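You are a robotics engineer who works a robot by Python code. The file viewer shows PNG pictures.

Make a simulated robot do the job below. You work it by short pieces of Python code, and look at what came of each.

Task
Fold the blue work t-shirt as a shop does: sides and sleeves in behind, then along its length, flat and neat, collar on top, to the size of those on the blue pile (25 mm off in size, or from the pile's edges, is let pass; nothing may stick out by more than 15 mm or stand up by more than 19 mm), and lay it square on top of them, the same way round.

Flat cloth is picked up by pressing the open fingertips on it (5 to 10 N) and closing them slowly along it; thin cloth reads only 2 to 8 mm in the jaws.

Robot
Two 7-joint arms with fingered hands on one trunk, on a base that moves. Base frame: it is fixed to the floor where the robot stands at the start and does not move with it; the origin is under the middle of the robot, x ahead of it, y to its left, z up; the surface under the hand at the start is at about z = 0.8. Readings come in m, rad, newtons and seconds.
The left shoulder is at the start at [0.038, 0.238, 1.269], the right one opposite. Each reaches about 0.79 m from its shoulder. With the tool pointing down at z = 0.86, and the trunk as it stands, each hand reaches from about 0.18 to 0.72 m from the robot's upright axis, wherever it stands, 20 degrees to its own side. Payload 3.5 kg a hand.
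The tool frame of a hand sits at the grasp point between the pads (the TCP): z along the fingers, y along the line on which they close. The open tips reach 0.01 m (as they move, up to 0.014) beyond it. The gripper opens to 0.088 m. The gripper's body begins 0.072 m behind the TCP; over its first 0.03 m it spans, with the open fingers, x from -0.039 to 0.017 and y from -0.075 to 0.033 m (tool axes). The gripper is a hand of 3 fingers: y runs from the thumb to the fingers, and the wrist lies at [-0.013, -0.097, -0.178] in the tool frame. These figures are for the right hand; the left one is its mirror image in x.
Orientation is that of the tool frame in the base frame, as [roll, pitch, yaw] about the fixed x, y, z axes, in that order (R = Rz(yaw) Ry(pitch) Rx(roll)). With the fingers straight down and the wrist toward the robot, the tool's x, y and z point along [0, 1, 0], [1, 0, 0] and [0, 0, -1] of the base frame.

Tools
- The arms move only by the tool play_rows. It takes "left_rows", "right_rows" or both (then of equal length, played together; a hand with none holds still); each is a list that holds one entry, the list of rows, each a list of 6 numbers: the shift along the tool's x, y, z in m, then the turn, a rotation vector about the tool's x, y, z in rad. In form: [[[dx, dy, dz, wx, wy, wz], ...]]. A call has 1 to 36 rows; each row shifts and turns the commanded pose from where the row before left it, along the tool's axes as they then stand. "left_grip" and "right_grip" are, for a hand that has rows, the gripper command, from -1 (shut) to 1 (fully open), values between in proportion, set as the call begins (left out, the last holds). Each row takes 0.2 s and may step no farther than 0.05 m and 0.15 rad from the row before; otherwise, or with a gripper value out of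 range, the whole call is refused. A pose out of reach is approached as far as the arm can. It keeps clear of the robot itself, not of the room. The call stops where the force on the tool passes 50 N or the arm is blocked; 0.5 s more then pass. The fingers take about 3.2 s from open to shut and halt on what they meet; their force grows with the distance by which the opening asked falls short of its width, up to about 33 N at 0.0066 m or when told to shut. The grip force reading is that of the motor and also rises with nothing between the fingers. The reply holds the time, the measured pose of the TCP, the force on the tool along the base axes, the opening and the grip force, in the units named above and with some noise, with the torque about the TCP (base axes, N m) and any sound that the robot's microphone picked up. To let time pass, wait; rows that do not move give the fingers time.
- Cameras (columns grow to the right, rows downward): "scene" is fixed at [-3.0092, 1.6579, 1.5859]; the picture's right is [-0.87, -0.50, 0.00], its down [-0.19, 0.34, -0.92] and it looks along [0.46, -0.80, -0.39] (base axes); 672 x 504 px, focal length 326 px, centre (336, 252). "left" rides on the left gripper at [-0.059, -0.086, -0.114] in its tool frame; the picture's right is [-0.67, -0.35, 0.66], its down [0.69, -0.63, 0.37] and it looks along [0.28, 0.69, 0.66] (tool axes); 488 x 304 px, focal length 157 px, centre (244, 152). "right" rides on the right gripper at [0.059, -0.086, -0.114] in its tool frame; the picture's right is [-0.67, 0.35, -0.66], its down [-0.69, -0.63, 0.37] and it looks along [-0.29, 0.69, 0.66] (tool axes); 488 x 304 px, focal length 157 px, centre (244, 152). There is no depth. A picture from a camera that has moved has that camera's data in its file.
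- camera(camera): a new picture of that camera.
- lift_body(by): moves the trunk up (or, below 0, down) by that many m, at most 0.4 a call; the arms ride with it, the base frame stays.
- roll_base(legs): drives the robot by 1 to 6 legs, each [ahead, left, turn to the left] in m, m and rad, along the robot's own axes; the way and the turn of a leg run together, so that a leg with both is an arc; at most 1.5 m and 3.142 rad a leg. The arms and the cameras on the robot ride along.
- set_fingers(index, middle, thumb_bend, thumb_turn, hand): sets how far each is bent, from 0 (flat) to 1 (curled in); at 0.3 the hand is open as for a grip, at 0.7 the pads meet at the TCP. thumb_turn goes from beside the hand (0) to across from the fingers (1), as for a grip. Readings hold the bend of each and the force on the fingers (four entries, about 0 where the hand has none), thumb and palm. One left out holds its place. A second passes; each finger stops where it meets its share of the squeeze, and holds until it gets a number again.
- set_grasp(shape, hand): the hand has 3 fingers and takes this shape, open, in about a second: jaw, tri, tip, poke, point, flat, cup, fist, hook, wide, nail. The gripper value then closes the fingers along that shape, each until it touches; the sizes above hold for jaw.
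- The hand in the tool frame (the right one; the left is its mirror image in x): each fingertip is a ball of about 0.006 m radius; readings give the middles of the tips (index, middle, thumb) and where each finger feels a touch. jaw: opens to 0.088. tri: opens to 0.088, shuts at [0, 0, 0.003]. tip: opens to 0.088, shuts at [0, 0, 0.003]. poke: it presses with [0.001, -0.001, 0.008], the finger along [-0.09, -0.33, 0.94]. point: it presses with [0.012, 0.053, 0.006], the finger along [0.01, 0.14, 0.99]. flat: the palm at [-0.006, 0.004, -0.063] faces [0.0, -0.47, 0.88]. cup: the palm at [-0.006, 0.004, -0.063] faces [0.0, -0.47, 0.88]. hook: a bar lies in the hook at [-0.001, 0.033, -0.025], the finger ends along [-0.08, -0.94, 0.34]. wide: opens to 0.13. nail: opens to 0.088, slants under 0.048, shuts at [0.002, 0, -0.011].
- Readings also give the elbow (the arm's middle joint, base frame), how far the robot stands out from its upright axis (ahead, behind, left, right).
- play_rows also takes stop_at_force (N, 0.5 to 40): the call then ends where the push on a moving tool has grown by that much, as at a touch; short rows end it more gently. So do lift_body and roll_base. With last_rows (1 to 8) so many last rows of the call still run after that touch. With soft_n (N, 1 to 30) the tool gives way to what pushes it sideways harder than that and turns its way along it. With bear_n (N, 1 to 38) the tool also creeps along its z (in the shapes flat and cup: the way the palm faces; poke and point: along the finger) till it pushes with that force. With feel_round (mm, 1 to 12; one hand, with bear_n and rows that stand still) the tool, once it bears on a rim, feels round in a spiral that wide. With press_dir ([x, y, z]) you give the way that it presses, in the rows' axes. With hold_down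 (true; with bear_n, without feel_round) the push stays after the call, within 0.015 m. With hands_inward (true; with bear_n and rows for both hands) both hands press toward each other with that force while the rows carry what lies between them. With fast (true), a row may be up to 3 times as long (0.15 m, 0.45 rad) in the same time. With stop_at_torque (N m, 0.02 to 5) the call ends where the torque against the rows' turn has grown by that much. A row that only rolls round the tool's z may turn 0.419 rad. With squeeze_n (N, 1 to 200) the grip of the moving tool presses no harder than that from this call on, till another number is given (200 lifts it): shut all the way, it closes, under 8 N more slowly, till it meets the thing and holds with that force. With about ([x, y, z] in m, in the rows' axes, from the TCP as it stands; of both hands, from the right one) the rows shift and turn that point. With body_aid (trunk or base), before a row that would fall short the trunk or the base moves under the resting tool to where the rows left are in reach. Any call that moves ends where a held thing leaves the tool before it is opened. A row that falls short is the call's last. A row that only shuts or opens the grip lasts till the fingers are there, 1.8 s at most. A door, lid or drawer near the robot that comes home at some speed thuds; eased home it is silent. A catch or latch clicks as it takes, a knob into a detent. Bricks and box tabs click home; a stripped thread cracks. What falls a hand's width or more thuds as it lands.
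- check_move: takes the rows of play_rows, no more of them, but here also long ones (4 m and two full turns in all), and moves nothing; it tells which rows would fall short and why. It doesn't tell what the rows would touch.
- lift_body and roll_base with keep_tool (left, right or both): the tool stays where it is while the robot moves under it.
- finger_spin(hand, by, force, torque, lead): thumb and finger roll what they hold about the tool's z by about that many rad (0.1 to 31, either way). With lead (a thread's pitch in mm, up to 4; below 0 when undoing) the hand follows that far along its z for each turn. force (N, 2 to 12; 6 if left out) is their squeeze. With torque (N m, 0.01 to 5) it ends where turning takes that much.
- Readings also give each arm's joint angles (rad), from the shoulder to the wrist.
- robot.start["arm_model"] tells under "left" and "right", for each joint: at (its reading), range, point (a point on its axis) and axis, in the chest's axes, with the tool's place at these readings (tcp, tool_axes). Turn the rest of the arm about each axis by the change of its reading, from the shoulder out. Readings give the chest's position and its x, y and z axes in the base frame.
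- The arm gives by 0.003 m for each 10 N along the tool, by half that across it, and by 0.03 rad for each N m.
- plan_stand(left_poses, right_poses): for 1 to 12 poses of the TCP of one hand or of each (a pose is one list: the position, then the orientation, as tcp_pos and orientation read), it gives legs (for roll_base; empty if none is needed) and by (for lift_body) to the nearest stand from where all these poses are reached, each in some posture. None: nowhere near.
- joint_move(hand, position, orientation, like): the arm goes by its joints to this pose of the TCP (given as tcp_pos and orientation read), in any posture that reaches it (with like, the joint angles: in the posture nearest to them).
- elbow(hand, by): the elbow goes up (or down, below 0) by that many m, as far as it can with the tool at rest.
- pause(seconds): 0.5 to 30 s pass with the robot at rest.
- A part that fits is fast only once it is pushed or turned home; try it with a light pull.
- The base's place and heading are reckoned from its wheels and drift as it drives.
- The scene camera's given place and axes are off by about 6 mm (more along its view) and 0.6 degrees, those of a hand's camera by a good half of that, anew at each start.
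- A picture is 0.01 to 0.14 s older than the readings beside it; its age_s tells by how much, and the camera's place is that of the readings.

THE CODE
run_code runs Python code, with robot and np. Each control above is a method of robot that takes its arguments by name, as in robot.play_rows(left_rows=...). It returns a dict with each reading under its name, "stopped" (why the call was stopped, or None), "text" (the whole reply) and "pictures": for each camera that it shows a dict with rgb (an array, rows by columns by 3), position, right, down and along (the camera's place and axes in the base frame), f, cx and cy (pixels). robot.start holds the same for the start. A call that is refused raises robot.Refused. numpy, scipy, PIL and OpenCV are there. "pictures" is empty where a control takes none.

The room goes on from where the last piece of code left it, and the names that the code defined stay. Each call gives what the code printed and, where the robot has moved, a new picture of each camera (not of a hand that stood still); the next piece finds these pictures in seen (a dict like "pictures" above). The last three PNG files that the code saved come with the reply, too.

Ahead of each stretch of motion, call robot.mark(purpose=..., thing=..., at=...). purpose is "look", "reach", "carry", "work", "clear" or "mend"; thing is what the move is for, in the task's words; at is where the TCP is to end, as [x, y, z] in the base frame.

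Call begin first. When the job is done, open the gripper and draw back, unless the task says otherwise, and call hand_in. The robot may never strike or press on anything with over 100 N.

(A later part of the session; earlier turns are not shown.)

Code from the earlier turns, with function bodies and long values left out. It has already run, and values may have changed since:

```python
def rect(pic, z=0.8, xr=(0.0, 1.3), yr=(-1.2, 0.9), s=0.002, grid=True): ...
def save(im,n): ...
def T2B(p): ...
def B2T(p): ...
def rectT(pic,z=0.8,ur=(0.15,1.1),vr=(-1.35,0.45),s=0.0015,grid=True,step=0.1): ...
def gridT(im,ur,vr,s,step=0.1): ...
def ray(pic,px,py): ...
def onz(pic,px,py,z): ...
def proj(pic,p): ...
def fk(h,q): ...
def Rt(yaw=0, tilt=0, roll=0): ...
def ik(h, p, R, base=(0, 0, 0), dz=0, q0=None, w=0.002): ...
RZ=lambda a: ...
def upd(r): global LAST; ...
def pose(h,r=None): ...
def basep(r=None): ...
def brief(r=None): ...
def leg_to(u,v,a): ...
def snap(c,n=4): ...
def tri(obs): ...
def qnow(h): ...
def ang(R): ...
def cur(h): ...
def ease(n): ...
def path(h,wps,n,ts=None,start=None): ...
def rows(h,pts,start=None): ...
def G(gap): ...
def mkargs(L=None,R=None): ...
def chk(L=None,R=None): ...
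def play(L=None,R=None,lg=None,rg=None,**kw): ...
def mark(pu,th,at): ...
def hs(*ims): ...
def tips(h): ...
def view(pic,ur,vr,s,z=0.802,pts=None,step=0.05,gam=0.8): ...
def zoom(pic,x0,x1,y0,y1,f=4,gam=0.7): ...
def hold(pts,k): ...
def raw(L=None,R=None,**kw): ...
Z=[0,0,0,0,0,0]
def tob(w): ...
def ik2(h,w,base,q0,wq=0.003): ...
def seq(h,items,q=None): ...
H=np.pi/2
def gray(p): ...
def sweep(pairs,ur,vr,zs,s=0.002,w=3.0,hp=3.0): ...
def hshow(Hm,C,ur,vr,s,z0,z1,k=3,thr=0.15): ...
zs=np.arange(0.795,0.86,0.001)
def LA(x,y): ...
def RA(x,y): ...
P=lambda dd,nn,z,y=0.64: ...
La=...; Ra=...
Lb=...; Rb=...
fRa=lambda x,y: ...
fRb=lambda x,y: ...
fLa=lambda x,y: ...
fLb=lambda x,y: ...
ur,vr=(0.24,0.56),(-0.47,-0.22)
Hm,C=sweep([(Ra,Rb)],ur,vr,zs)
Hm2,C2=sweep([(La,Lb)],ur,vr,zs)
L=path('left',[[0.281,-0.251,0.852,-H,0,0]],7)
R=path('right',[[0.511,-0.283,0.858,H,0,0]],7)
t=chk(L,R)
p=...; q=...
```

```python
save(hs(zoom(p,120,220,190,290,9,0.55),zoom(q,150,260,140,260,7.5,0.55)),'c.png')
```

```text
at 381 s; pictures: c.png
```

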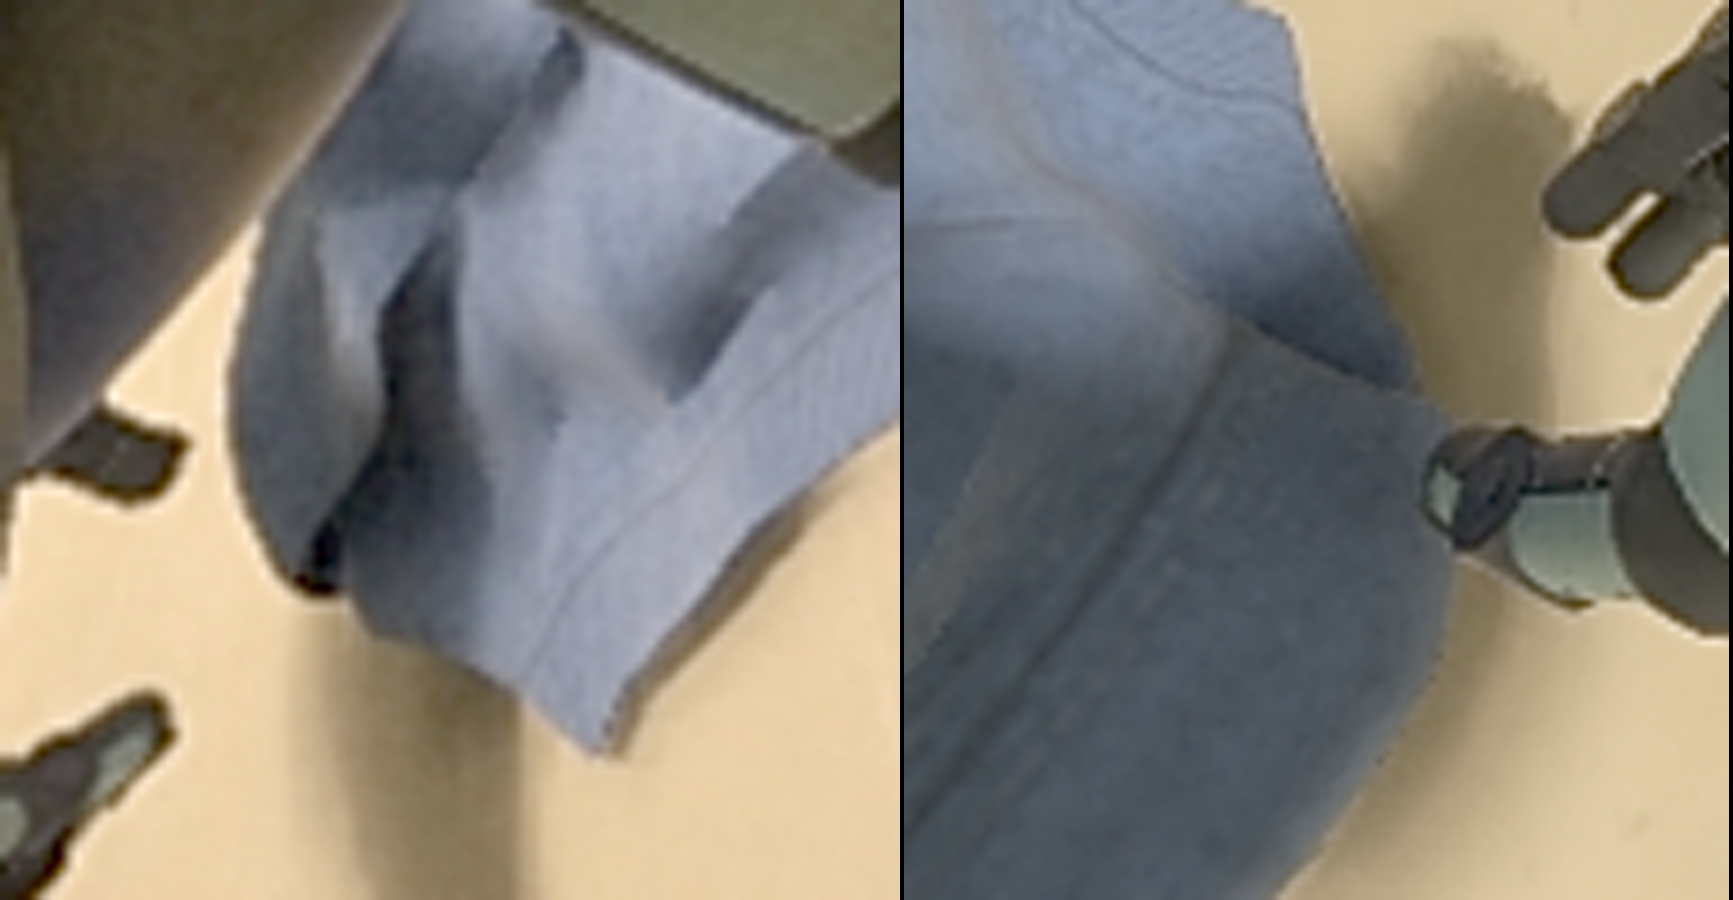

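```python
L=path('left',[[0.281,-0.250,0.8135,-H,0,0]],6); R=path('right',[[0.512,-0.286,0.8235,H,0,0]],6)
play(L,R)
mark('work','blue work t-shirt, collar end over',[0.272,-0.59,0.832])
raw([[0,.0025,0,0,0,0]]*6+[Z]*2,[[0,-.0017,0,0,0,0]]*6+[Z]*2,left_grip=-1,right_grip=-1,squeeze_n=12)
L=path('left',[[0.281,-0.268,0.862,-H,0,0]],6); R=path('right',[[0.512,-0.298,0.866,H,0,0]],6)
play(L,R)
p=snap('left',3); q=snap('right',3)
save(hs(zoom(p,100,340,100,304,4,0.55),zoom(q,60,300,60,304,3.4,0.6)),'c.png')
```

```text
t 383.3 stopped None base [ 0.005 -0.396  0.002] chest z 1.1813
left [ 0.2812 -0.25    0.8145] roll,tilt,yaw [-0.002  0.005 -1.571] F [-1.  -1.   2.7] gap 0.031 gf 0.2 ff [0.1, 0.0, 0.0, 0.0, 0.1, 0.1] elb [0.126 0.081 1.002] q [0.298, 0.974, -0.712, 2.257, 1.541, -1.253, -0.284]
right [ 0.512  -0.2861  0.8236] roll,tilt,yaw [0.    0.006 1.574] F [-1.   1.2  4. ] gap 0.0281 gf 0.1 ff [0.0, 0.0, 0.1, 0.0, 0.0, 0.0] elb [ 0.318 -0.585  1.026] q [1.1, 0.094, -0.815, 0.932, 1.613, -1.288, -0.489]
t 385.4 stopped None base [ 0.005 -0.396  0.002] chest z 1.1813
left [ 0.2804 -0.2648  0.8144] roll,tilt,yaw [-0.004  0.004 -1.571] F [-0.4  1.9  1.1] gap 0.0 gf 8.5 ff [0.1, 0.1, 0.0, 0.1, 0.0, 0.0] elb [0.133 0.072 0.993] q [0.325, 0.934, -0.744, 2.258, 1.501, -1.276, -0.229]
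right [ 0.5117 -0.2974  0.8236] roll,tilt,yaw [0.    0.006 1.574] F [-0.9  0.9  2. ] gap 0.0 gf 11.7 ff [0.0, 0.0, 0.0, 0.0, 0.1, 0.1] elb [ 0.317 -0.596  1.022] q [1.079, 0.127, -0.813, 0.979, 1.618, -1.302, -0.478]
t 387.4 stopped None base [ 0.005 -0.396  0.002] chest z 1.1819
left [ 0.2818 -0.2685  0.861 ] roll,tilt,yaw [ 0.003 -0.006 -1.569] F [ 0.3  0.1 -3.3] gap 0.0 gf 2.9 ff [0.1, 0.1, 0.0, 0.0, 0.0, 0.0] elb [0.154 0.077 1.013] q [0.415, 0.977, -0.714, 2.365, 1.58, -1.354, -0.072]
right [ 0.5123 -0.2978  0.8654] roll,tilt,yaw [-0.    -0.006  1.566] F [0.8 1.8 1. ] gap 0.0 gf 2.9 ff [0.0, 0.0, 0.0, 0.0, 0.1, 0.0] elb [ 0.327 -0.606  1.037] q [1.124, 0.175, -0.812, 1.087, 1.649, -1.381, -0.339]
at 389 s; pictures: scene, right, left, c.png
```

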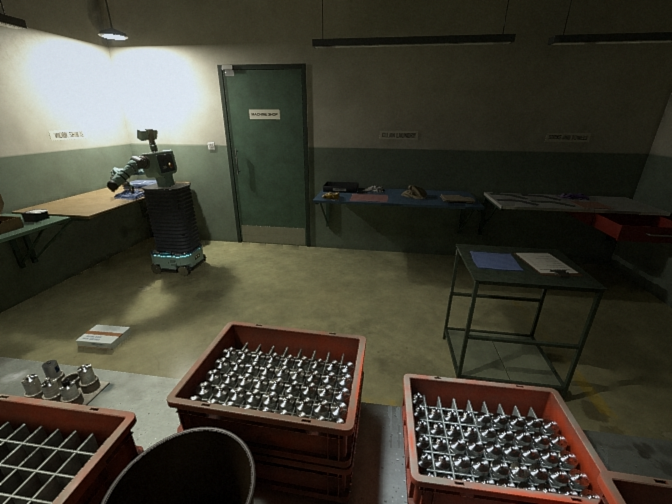

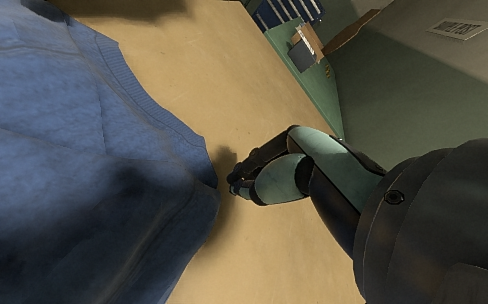

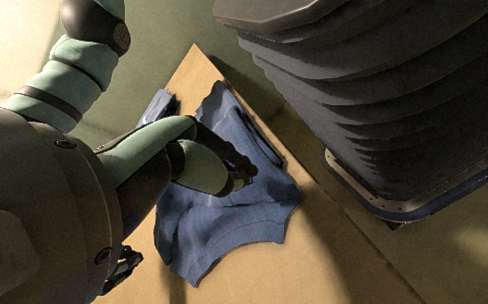

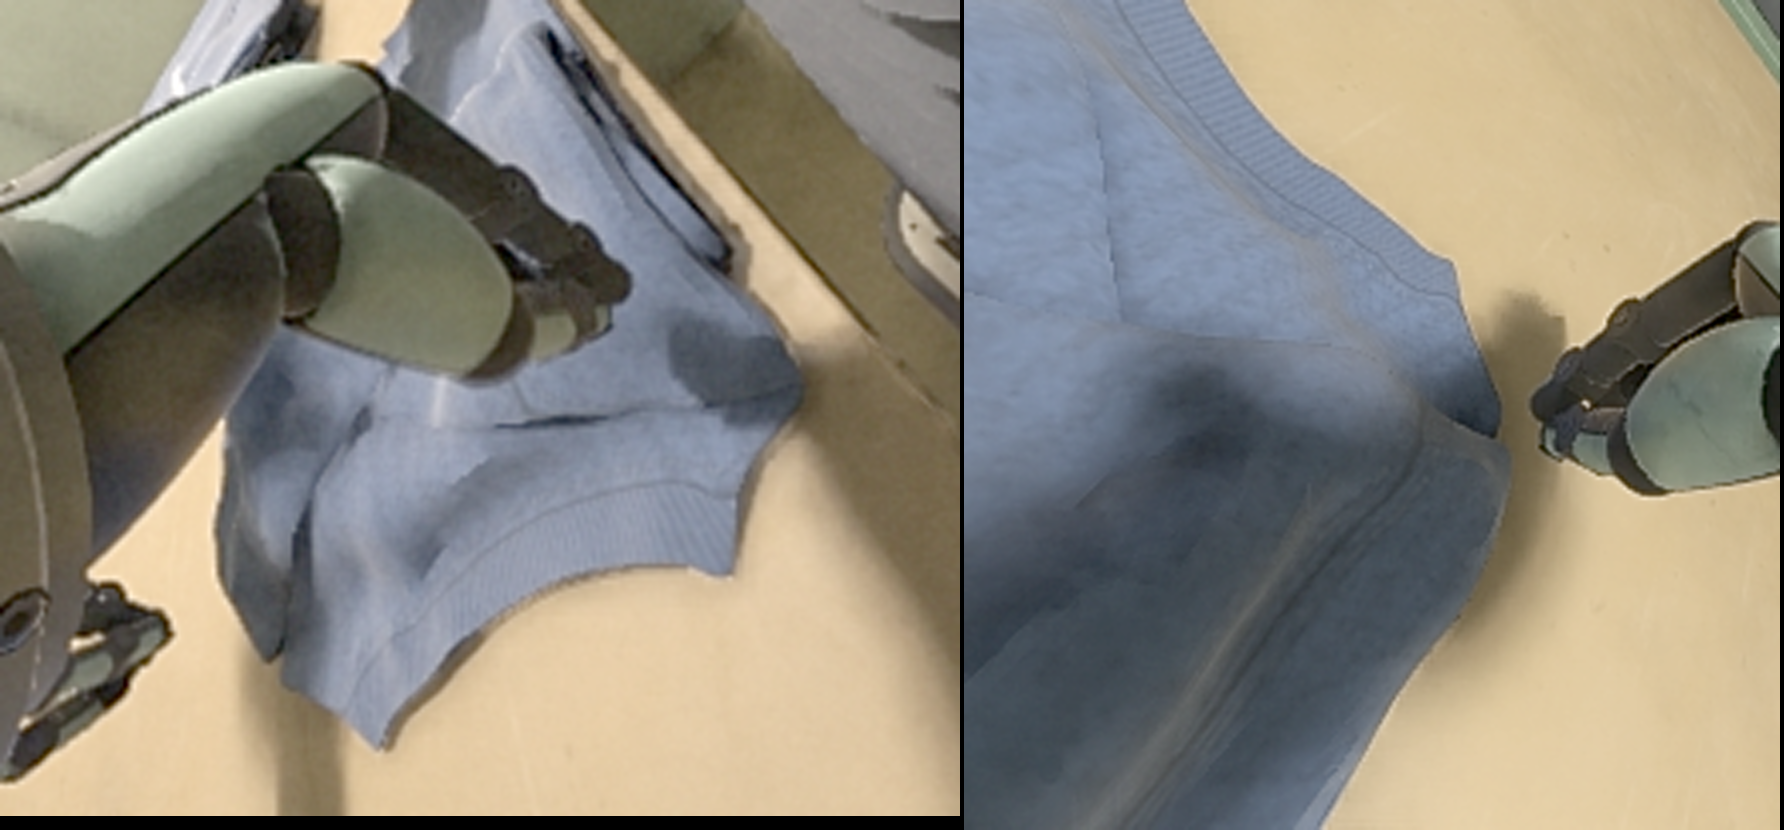

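```python
save(hs(view(p,(0.22,0.40),(-0.35,-0.19),0.00025,z=0.81,step=0.02),view(q,(0.40,0.58),(-0.37,-0.21),0.00025,z=0.808,step=0.02),view(q,(0.40,0.58),(-0.37,-0.21),0.00025,z=0.825,step=0.02)),'b.png')
fp=lambda x,y:(p,100+x/4,100+y/4); fq=lambda x,y:(q,60+(x-964)/3.4,60+y/3.4)
print('far tip',tri([fp(385,750),fq(1452,263)]).round(4))
print('far shoulder low',tri([fp(285,683),fq(1500,415)]).round(4))
print('far flap corner',tri([fp(270,660),fq(1508,455)]).round(4))
print('near tip',tri([fp(732,575),(q,119,43)]).round(4))
```

```text
far tip [ 0.4645 -0.2379  0.8024]
far shoulder low [ 0.5154 -0.2805  0.8092]
far flap corner [ 0.5249 -0.2925  0.8109]
near tip [ 0.3127 -0.2203  0.799 ]
at 389 s; pictures: b.png
```

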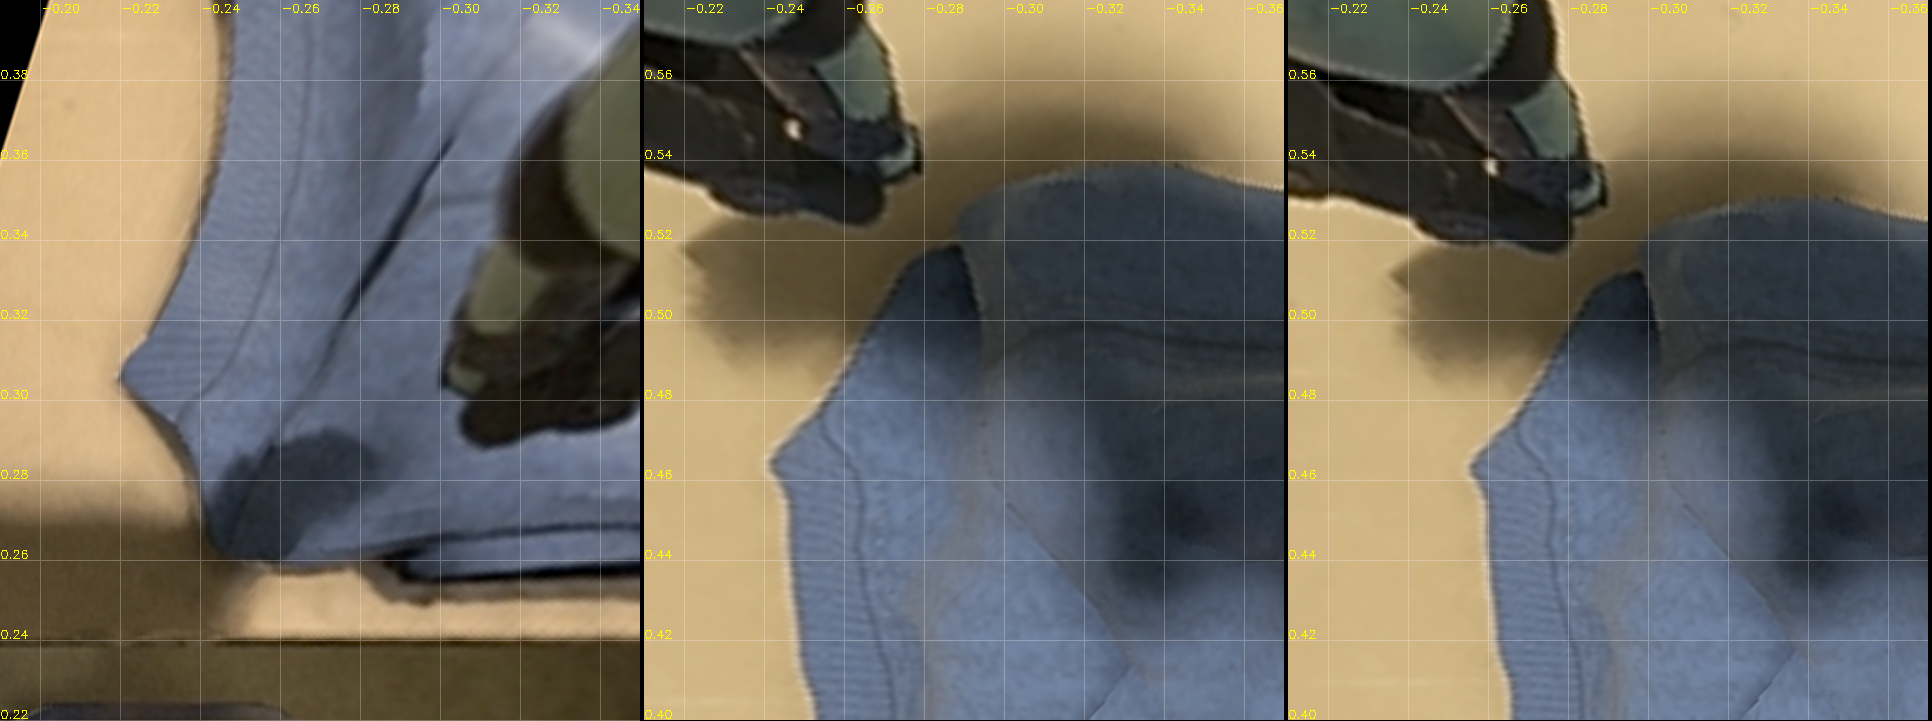

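```python
mark('reach','shoulders of the blue work t-shirt',[0.279,-0.255,0.813])
L=path('left',[[0.279,-0.262,0.845,-H,0.06,0],[0.279,-0.2605,0.8145,-H,0.07,0]],8); R=path('right',[[0.499,-0.28,0.845,H,0.03,0],[0.497,-0.274,0.8135,H,0.05,0]],8)
play(L,R,lg=0.027,rg=0.012)
raw([[0,0,.001,0,0,0]]*2+[Z]*3,[[0,0,.001,0,0,0]]*2+[Z]*3,bear_n=6.5)
print(tips('left').round(4),tips('right').round(4))
raw([[0,-.001,0,0,0,0]]*7+[Z]*3,[[-0.0005,.0035,-0.00018,0,0,0]]*10,left_grip=-1,bear_n=6.5,squeeze_n=12)
p=snap('left',3); q=snap('right',3)
save(hs(zoom(p,100,340,100,304,4,0.55),zoom(q,60,300,60,304,3.4,0.6)),'c.png')
save(hs(view(q,(0.40,0.58),(-0.35,-0.19),0.00025,z=0.808,step=0.02,pts=tips('right'))),'b.png')
```

```text
t 390.8 stopped None base [ 0.005 -0.396  0.002] chest z 1.1819
left [ 0.2787 -0.2599  0.8152] roll,tilt,yaw [-0.     0.068 -1.569] F [0.1 0.3 1.9] gap 0.027 gf 0.0 ff [0.0, 0.0, 0.0, 0.1, 0.1, 0.0] elb [0.117 0.078 0.996] q [0.265, 0.955, -0.693, 2.246, 1.553, -1.204, -0.349]
right [ 0.4967 -0.2741  0.8136] roll,tilt,yaw [0.    0.051 1.574] F [ 0.7 -0.4  3. ] gap 0.0113 gf 0.0 ff [0.1, 0.0, 0.0, 0.1, 0.1, 0.0] elb [ 0.308 -0.586  1.013] q [1.044, 0.082, -0.815, 0.974, 1.581, -1.236, -0.504]
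t 392.0 stopped None base [ 0.005 -0.396  0.002] chest z 1.182
left [ 0.2788 -0.2603  0.8133] roll,tilt,yaw [ 0.     0.076 -1.569] F [-0.3  1.4  7.1] gap 0.0267 gf 0.2 ff [0.1, 0.0, 0.0, 0.0, 0.0, 0.1] elb [0.116 0.077 0.995] q [0.258, 0.951, -0.693, 2.238, 1.555, -1.196, -0.365]
right [ 0.4968 -0.2738  0.8118] roll,tilt,yaw [0.    0.049 1.574] F [-0.1 -0.7  6.3] gap 0.0113 gf 0.1 ff [0.0, 0.1, 0.0, 0.0, 0.0, 0.0] elb [ 0.307 -0.584  1.013] q [1.045, 0.077, -0.815, 0.96, 1.58, -1.232, -0.515]
[[ 0.2747 -0.2799  0.8118]
 [ 0.2877 -0.2793  0.8116]
 [ 0.2787 -0.2404  0.8078]] [[ 0.4911 -0.262   0.8089]
 [ 0.5056 -0.2618  0.8081]
 [ 0.4966 -0.2856  0.809 ]]
t 394.9 stopped None base [ 0.005 -0.396  0.002] chest z 1.182
left [ 0.2791 -0.2542  0.8131] roll,tilt,yaw [ 0.002  0.072 -1.569] F [-0.4 -0.7  7.4] gap 0.0 gf 11.9 ff [0.0, 0.1, 0.0, 0.0, 0.0, 0.0] elb [0.114 0.081 0.999] q [0.251, 0.969, -0.684, 2.238, 1.571, -1.187, -0.386]
right [ 0.5014 -0.2384  0.8126] roll,tilt,yaw [0.    0.051 1.574] F [-1.2 -2.4  4.4] gap 0.009 gf 0.1 ff [0.0, 0.1, 0.0, 0.0, 0.1, 0.1] elb [ 0.309 -0.542  1.031] q [1.131, -0.047, -0.794, 0.749, 1.58, -1.183, -0.593]
at 398 s; pictures: scene, right, left, c.png, b.png
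```

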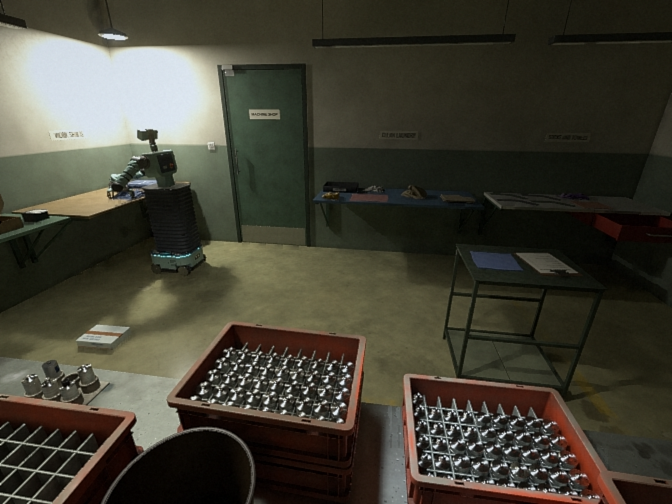

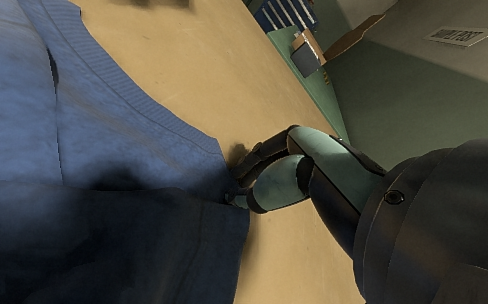

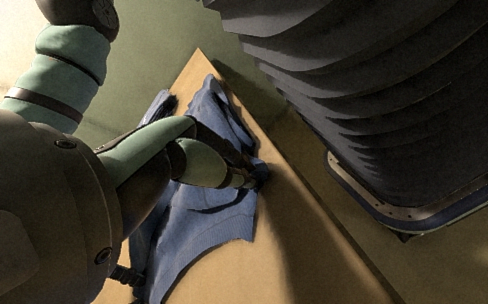

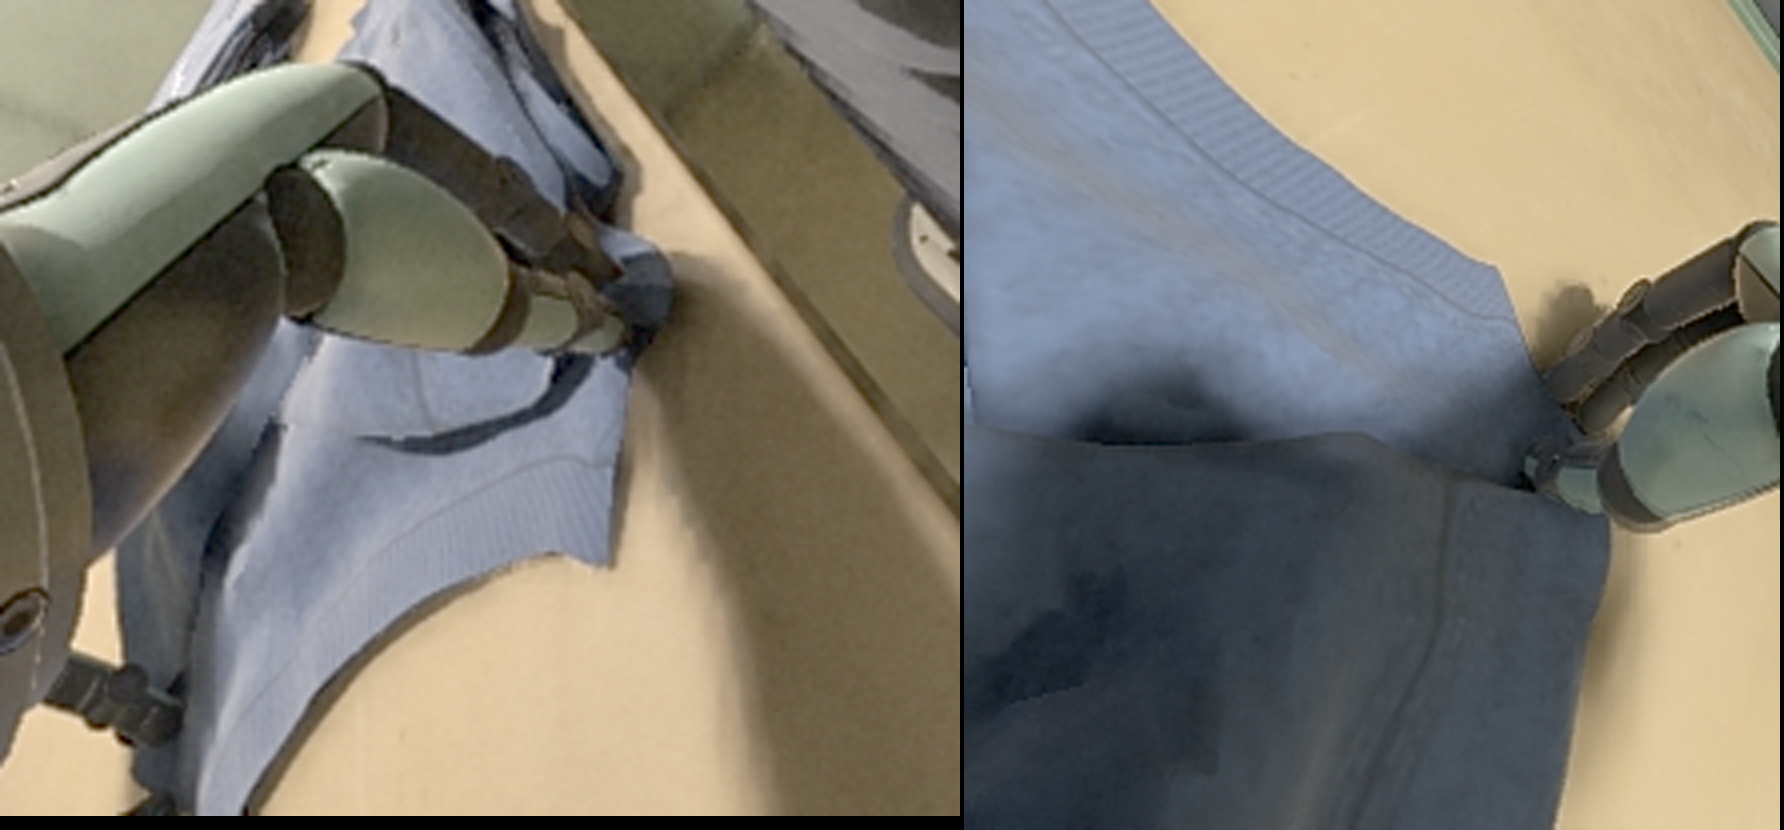

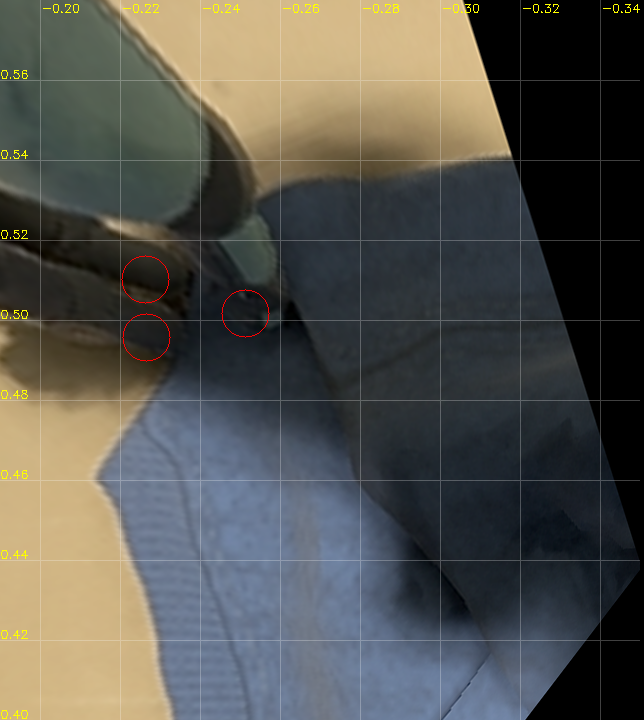

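```python
mark('reach','far shoulder of the blue work t-shirt',[0.511,-0.26,0.813])
R=path('right',[[0.502,-0.24,0.835,H,0.02,0],[0.511,-0.262,0.84,H,-0.04,0],[0.511,-0.266,0.8148,H,-0.07,0]],9)
play(None,R,rg=0.027)
raw(None,[[0,0,.001,0,0,0]]*2+[Z]*3,bear_n=6.5)
print(tips('right').round(4))
mark('work','blue work t-shirt, collar end over',[0.272,-0.59,0.832])
raw(None,[[0,.001,0,0,0,0]]*7+[Z]*2,right_grip=-1,bear_n=6.5,squeeze_n=12)
L=path('left',[[0.278,-0.262,0.86,-H,0.1,0]],6); R=path('right',[[0.511,-0.268,0.86,H,-0.1,0]],6)
play(L,R)
p=snap('left',3); q=snap('right',3)
save(hs(zoom(p,60,340,60,304,3.4,0.55),zoom(q,0,300,0,304,2.7,0.6)),'c.png')
```

```text
t 399.9 stopped None base [ 0.005 -0.396  0.002] chest z 1.1816
left [ 0.2792 -0.2542  0.8131] roll,tilt,yaw [ 0.002  0.072 -1.569] F [-0.2 -0.9  7.3] gap 0.0 gf 12.2 ff [0.1, 0.0, 0.0, 0.0, 0.0, 0.0] elb [0.114 0.081 0.998] q [0.251, 0.969, -0.684, 2.239, 1.571, -1.187, -0.384]
right [ 0.5106 -0.2661  0.8137] roll,tilt,yaw [ 0.    -0.067  1.569] F [-0.5 -0.2  3.8] gap 0.0255 gf 0.0 ff [0.0, 0.0, 0.0, 0.0, 0.1, 0.0] elb [ 0.32  -0.553  1.044] q [1.187, 0.01, -0.901, 0.768, 1.625, -1.243, -0.494]
t 401.4 stopped None base [ 0.005 -0.396  0.002] chest z 1.1815
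left [ 0.2793 -0.2541  0.8131] roll,tilt,yaw [ 0.     0.074 -1.569] F [-0.7 -0.8  7.5] gap 0.0 gf 12.2 ff [0.0, 0.1, 0.1, 0.0, 0.0, 0.0] elb [0.114 0.081 0.998] q [0.253, 0.969, -0.682, 2.239, 1.571, -1.189, -0.384]
right [ 0.5111 -0.2668  0.8125] roll,tilt,yaw [ 0.002 -0.068  1.569] F [-0.1  0.7  3.3] gap 0.0244 gf 6.9 ff [0.0, 0.0, 0.1, 0.1, 0.1, 0.0] elb [ 0.321 -0.552  1.044] q [1.187, 0.009, -0.899, 0.761, 1.625, -1.243, -0.497]
[[ 0.506  -0.2503  0.8081]
 [ 0.52   -0.2503  0.8089]
 [ 0.5099 -0.2816  0.8127]]
t 404.0 stopped None base [ 0.005 -0.396  0.002] chest z 1.1816
left [ 0.2791 -0.2542  0.8131] roll,tilt,yaw [ 0.002  0.072 -1.569] F [ 0.3 -0.6  7.1] gap 0.0 gf 12.0 ff [0.1, 0.0, 0.0, 0.1, 0.0, 0.1] elb [0.114 0.081 0.998] q [0.253, 0.969, -0.682, 2.238, 1.571, -1.187, -0.384]
right [ 0.511  -0.2596  0.8109] roll,tilt,yaw [ 0.    -0.068  1.569] F [ 0.9 -1.   5.7] gap 0.0072 gf 12.0 ff [0.0, 0.0, 0.0, 0.1, 0.1, 0.0] elb [ 0.319 -0.541  1.048] q [1.204, -0.024, -0.892, 0.702, 1.625, -1.229, -0.527]
t 406.1 stopped None base [ 0.005 -0.396  0.002] chest z 1.1815
left [ 0.2779 -0.2614  0.8572] roll,tilt,yaw [-0.005  0.1   -1.576] F [-0.3  0.8 -2.6] gap 0.0 gf 11.9 ff [0.1, 0.1, 0.1, 0.0, 0.0, 0.0] elb [0.13  0.09  1.017] q [0.321, 1.028, -0.656, 2.339, 1.648, -1.208, -0.278]
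right [ 0.5108 -0.2678  0.8577] roll,tilt,yaw [-0.004 -0.105  1.571] F [-0.6  0.2  0. ] gap 0.007 gf 11.7 ff [0.1, 0.1, 0.1, 0.0, 0.0, 0.0] elb [ 0.332 -0.564  1.06 ] q [1.237, 0.066, -0.902, 0.909, 1.644, -1.363, -0.319]
at 406 s; pictures: scene, right, left, c.png
```

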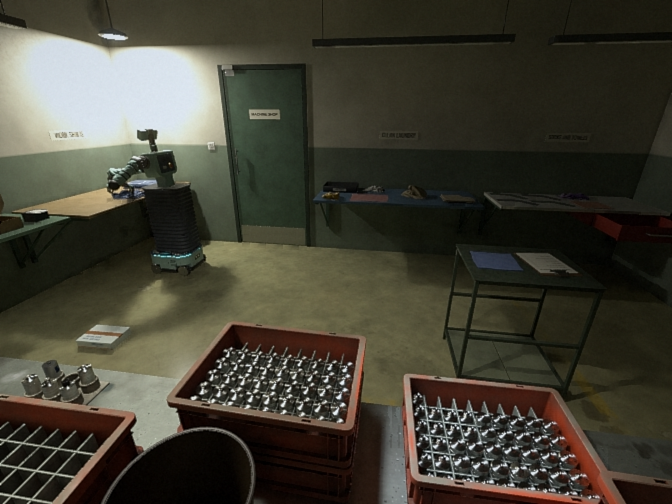

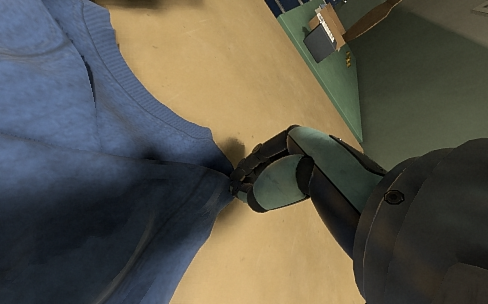

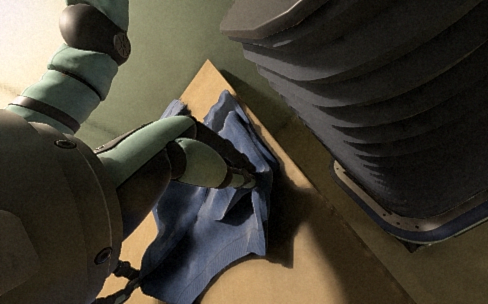

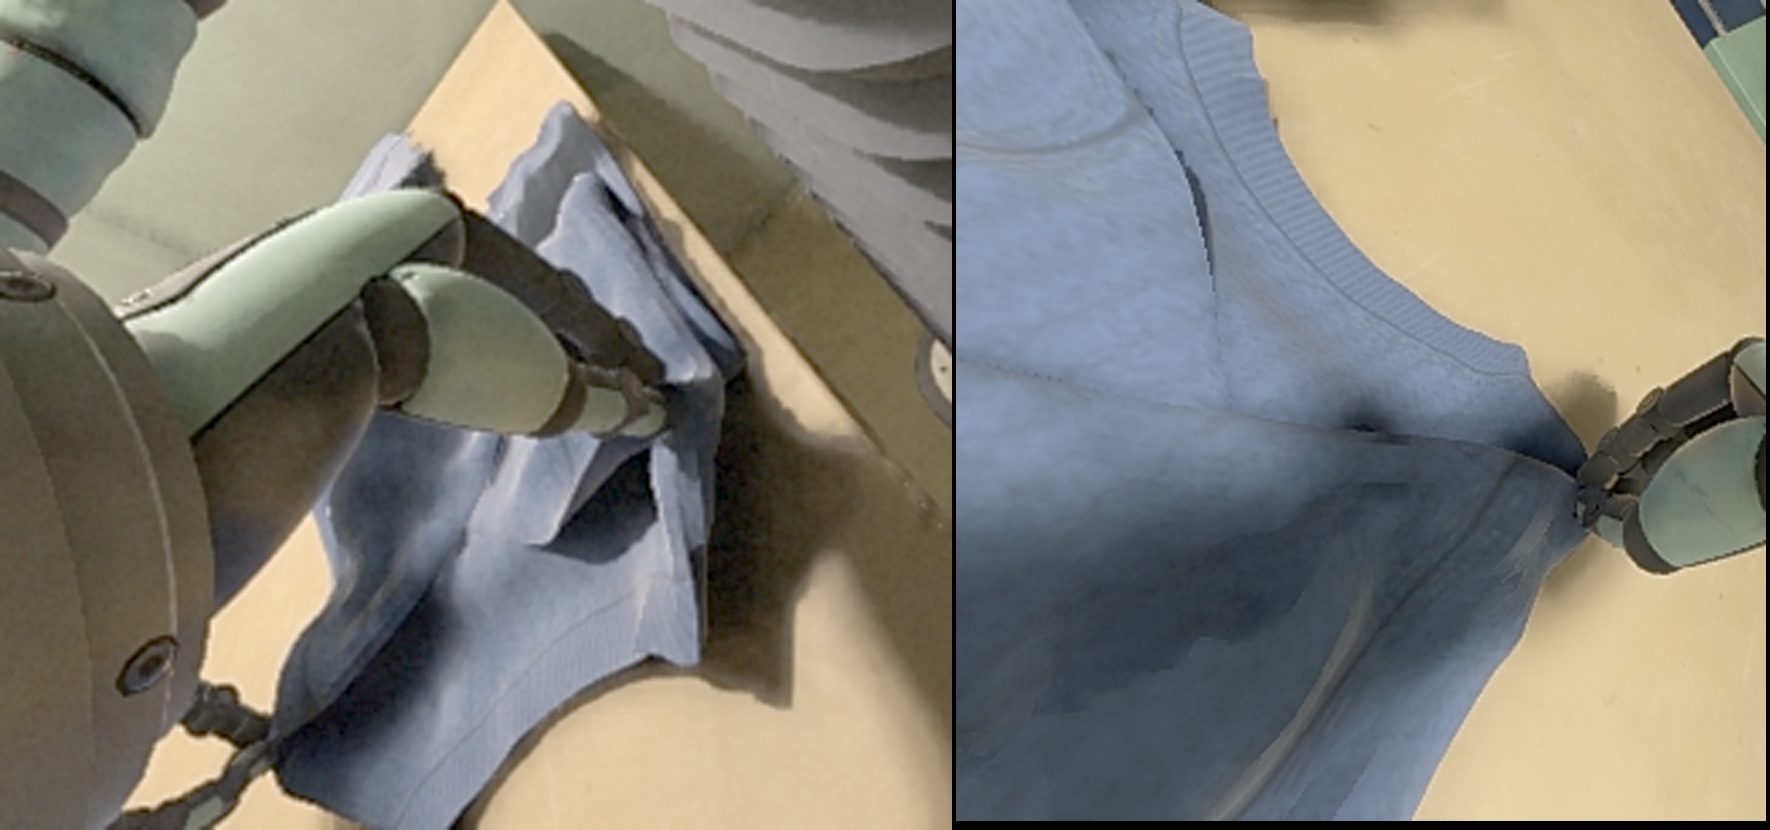

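```python
WL=[[0.273,-0.30,0.925,-H,0.1,0],[0.269,-0.36,0.972,-H,0.02,0],[0.267,-0.417,0.983,-H,-0.08,0]]
WR=[[0.512,-0.306,0.925,H,-0.1,0],[0.511,-0.367,0.972,H,-0.02,0],[0.509,-0.425,0.983,H,0.08,0]]
WL2=[[0.266,-0.478,0.948,-H,-0.2,0],[0.265,-0.538,0.895,-H,-0.3,0],[0.264,-0.58,0.85,-H,-0.38,0]]
WR2=[[0.508,-0.487,0.948,H,0.2,0],[0.507,-0.547,0.895,H,0.3,0],[0.506,-0.589,0.85,H,0.38,0]]
t=chk(np.array(WL+WL2+[[0.264,-0.59,0.832,-H,-0.38,0],[0.264,-0.64,0.828,-H,-0.3,0]]),np.array(WR+WR2+[[0.506,-0.6,0.832,H,0.38,0],[0.506,-0.65,0.828,H,0.3,0]]))
```

```text
left_rows max step 0.08 0.12
right_rows max step 0.08 0.12
every row is in reach
left fingertips at the last pose, as now bent (base frame): [[0.471, -0.512, 0.822], [0.484, -0.504, 0.823], [0.473, -0.5, 0.825]]
right fingertips at the last pose, as now bent (base frame): [[0.695, -0.423, 0.828], [0.71, -0.422, 0.828], [0.704, -0.433, 0.826]]
at 406 s; pictures: scene
```

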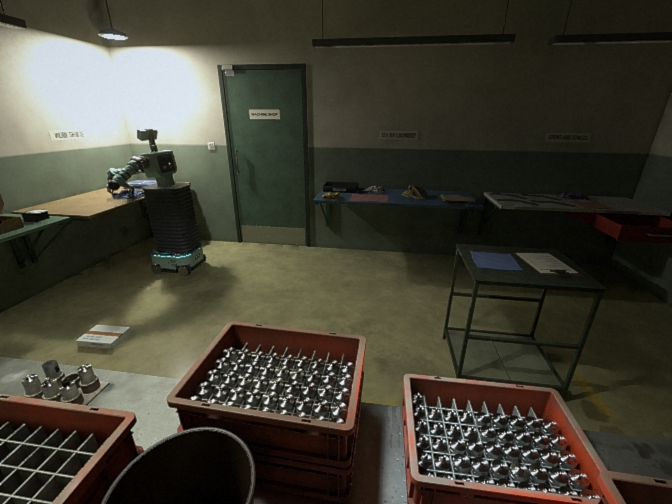

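```python
L=path('left',WL,12); R=path('right',WR,12)
play(L,R)
p=snap('left',1); q=snap('right',1)
save(hs(zoom(p,0,488,0,304,2,0.6),zoom(q,0,488,0,304,2,0.7)),'c.png')
```

```text
t 409.7 stopped None base [ 0.005 -0.396  0.002] chest z 1.1817
left [ 0.2666 -0.4182  0.9826] roll,tilt,yaw [ 0.005 -0.077 -1.568] F [ 0.1  0.4 -1.8] gap 0.0 gf 12.1 ff [0.1, 0.0, 0.1, 0.1, 0.0, 0.1] elb [ 0.332 -0.068  1.079] q [1.166, 0.579, -1.004, 2.363, 1.679, -1.639, 0.796]
right [ 0.5098 -0.4256  0.9828] roll,tilt,yaw [0.005 0.077 1.575] F [ 0.3 -0.6  0.5] gap 0.007 gf 11.5 ff [0.1, 0.0, 0.0, 0.0, 0.0, 0.0] elb [ 0.326 -0.732  1.073] q [1.101, 0.6, -0.674, 1.518, 2.019, -1.595, -0.19]
at 410 s; pictures: scene, right, left, c.png
```

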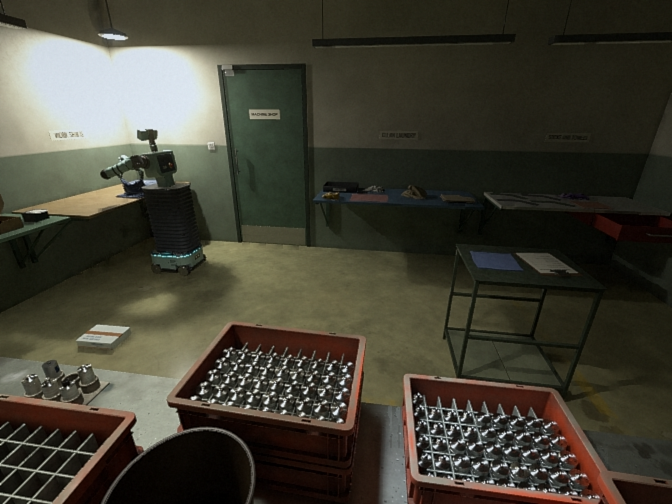

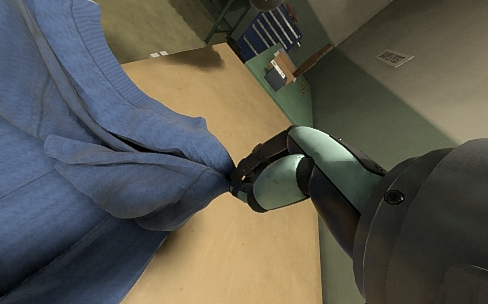

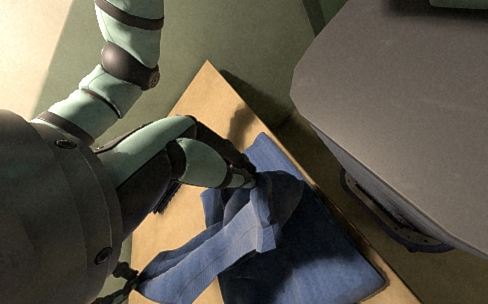

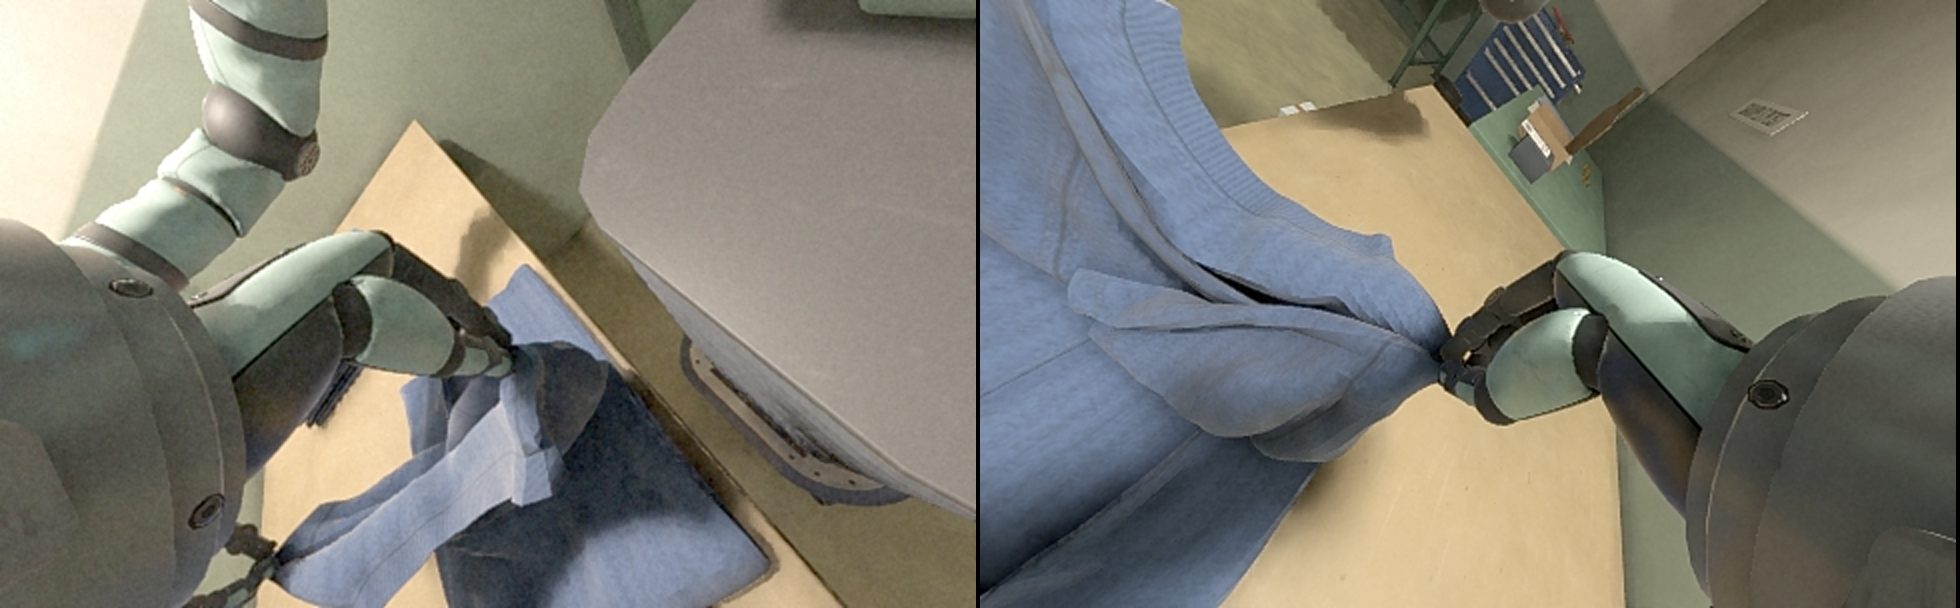

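```python
L=path('left',WL2,12); R=path('right',WR2,12)
play(L,R)
p=snap('left',2); q=snap('right',2)
save(hs(zoom(p,0,488,0,304,2,0.6),zoom(q,0,488,0,304,2,0.7)),'c.png')
save(hs(view(p,(0.2,0.58),(-0.68,-0.24),0.0006,z=0.815),view(q,(0.2,0.58),(-0.68,-0.24),0.0006,z=0.815)),'b.png')
```

```text
t 413.6 stopped None base [ 0.005 -0.396  0.002] chest z 1.182
left [ 0.2639 -0.5791  0.8493] roll,tilt,yaw [-0.003 -0.386 -1.574] F [-0.9 -0.2 -1. ] gap 0.0 gf 12.4 ff [0.1, 0.0, 0.1, 0.0, 0.0, 0.0] elb [ 0.32  -0.272  1.075] q [1.358, -0.075, -1.403, 1.496, 1.552, -1.522, 0.707]
right [ 0.5048 -0.5885  0.8488] roll,tilt,yaw [0.    0.384 1.569] F [0.1 0.7 0.8] gap 0.007 gf 12.2 ff [0.0, 0.0, 0.1, 0.1, 0.1, 0.0] elb [ 0.232 -0.794  0.993] q [0.644, 0.691, -0.37, 1.25, 2.304, -1.634, -0.929]
at 414 s; pictures: scene, right, left, c.png, b.png
```

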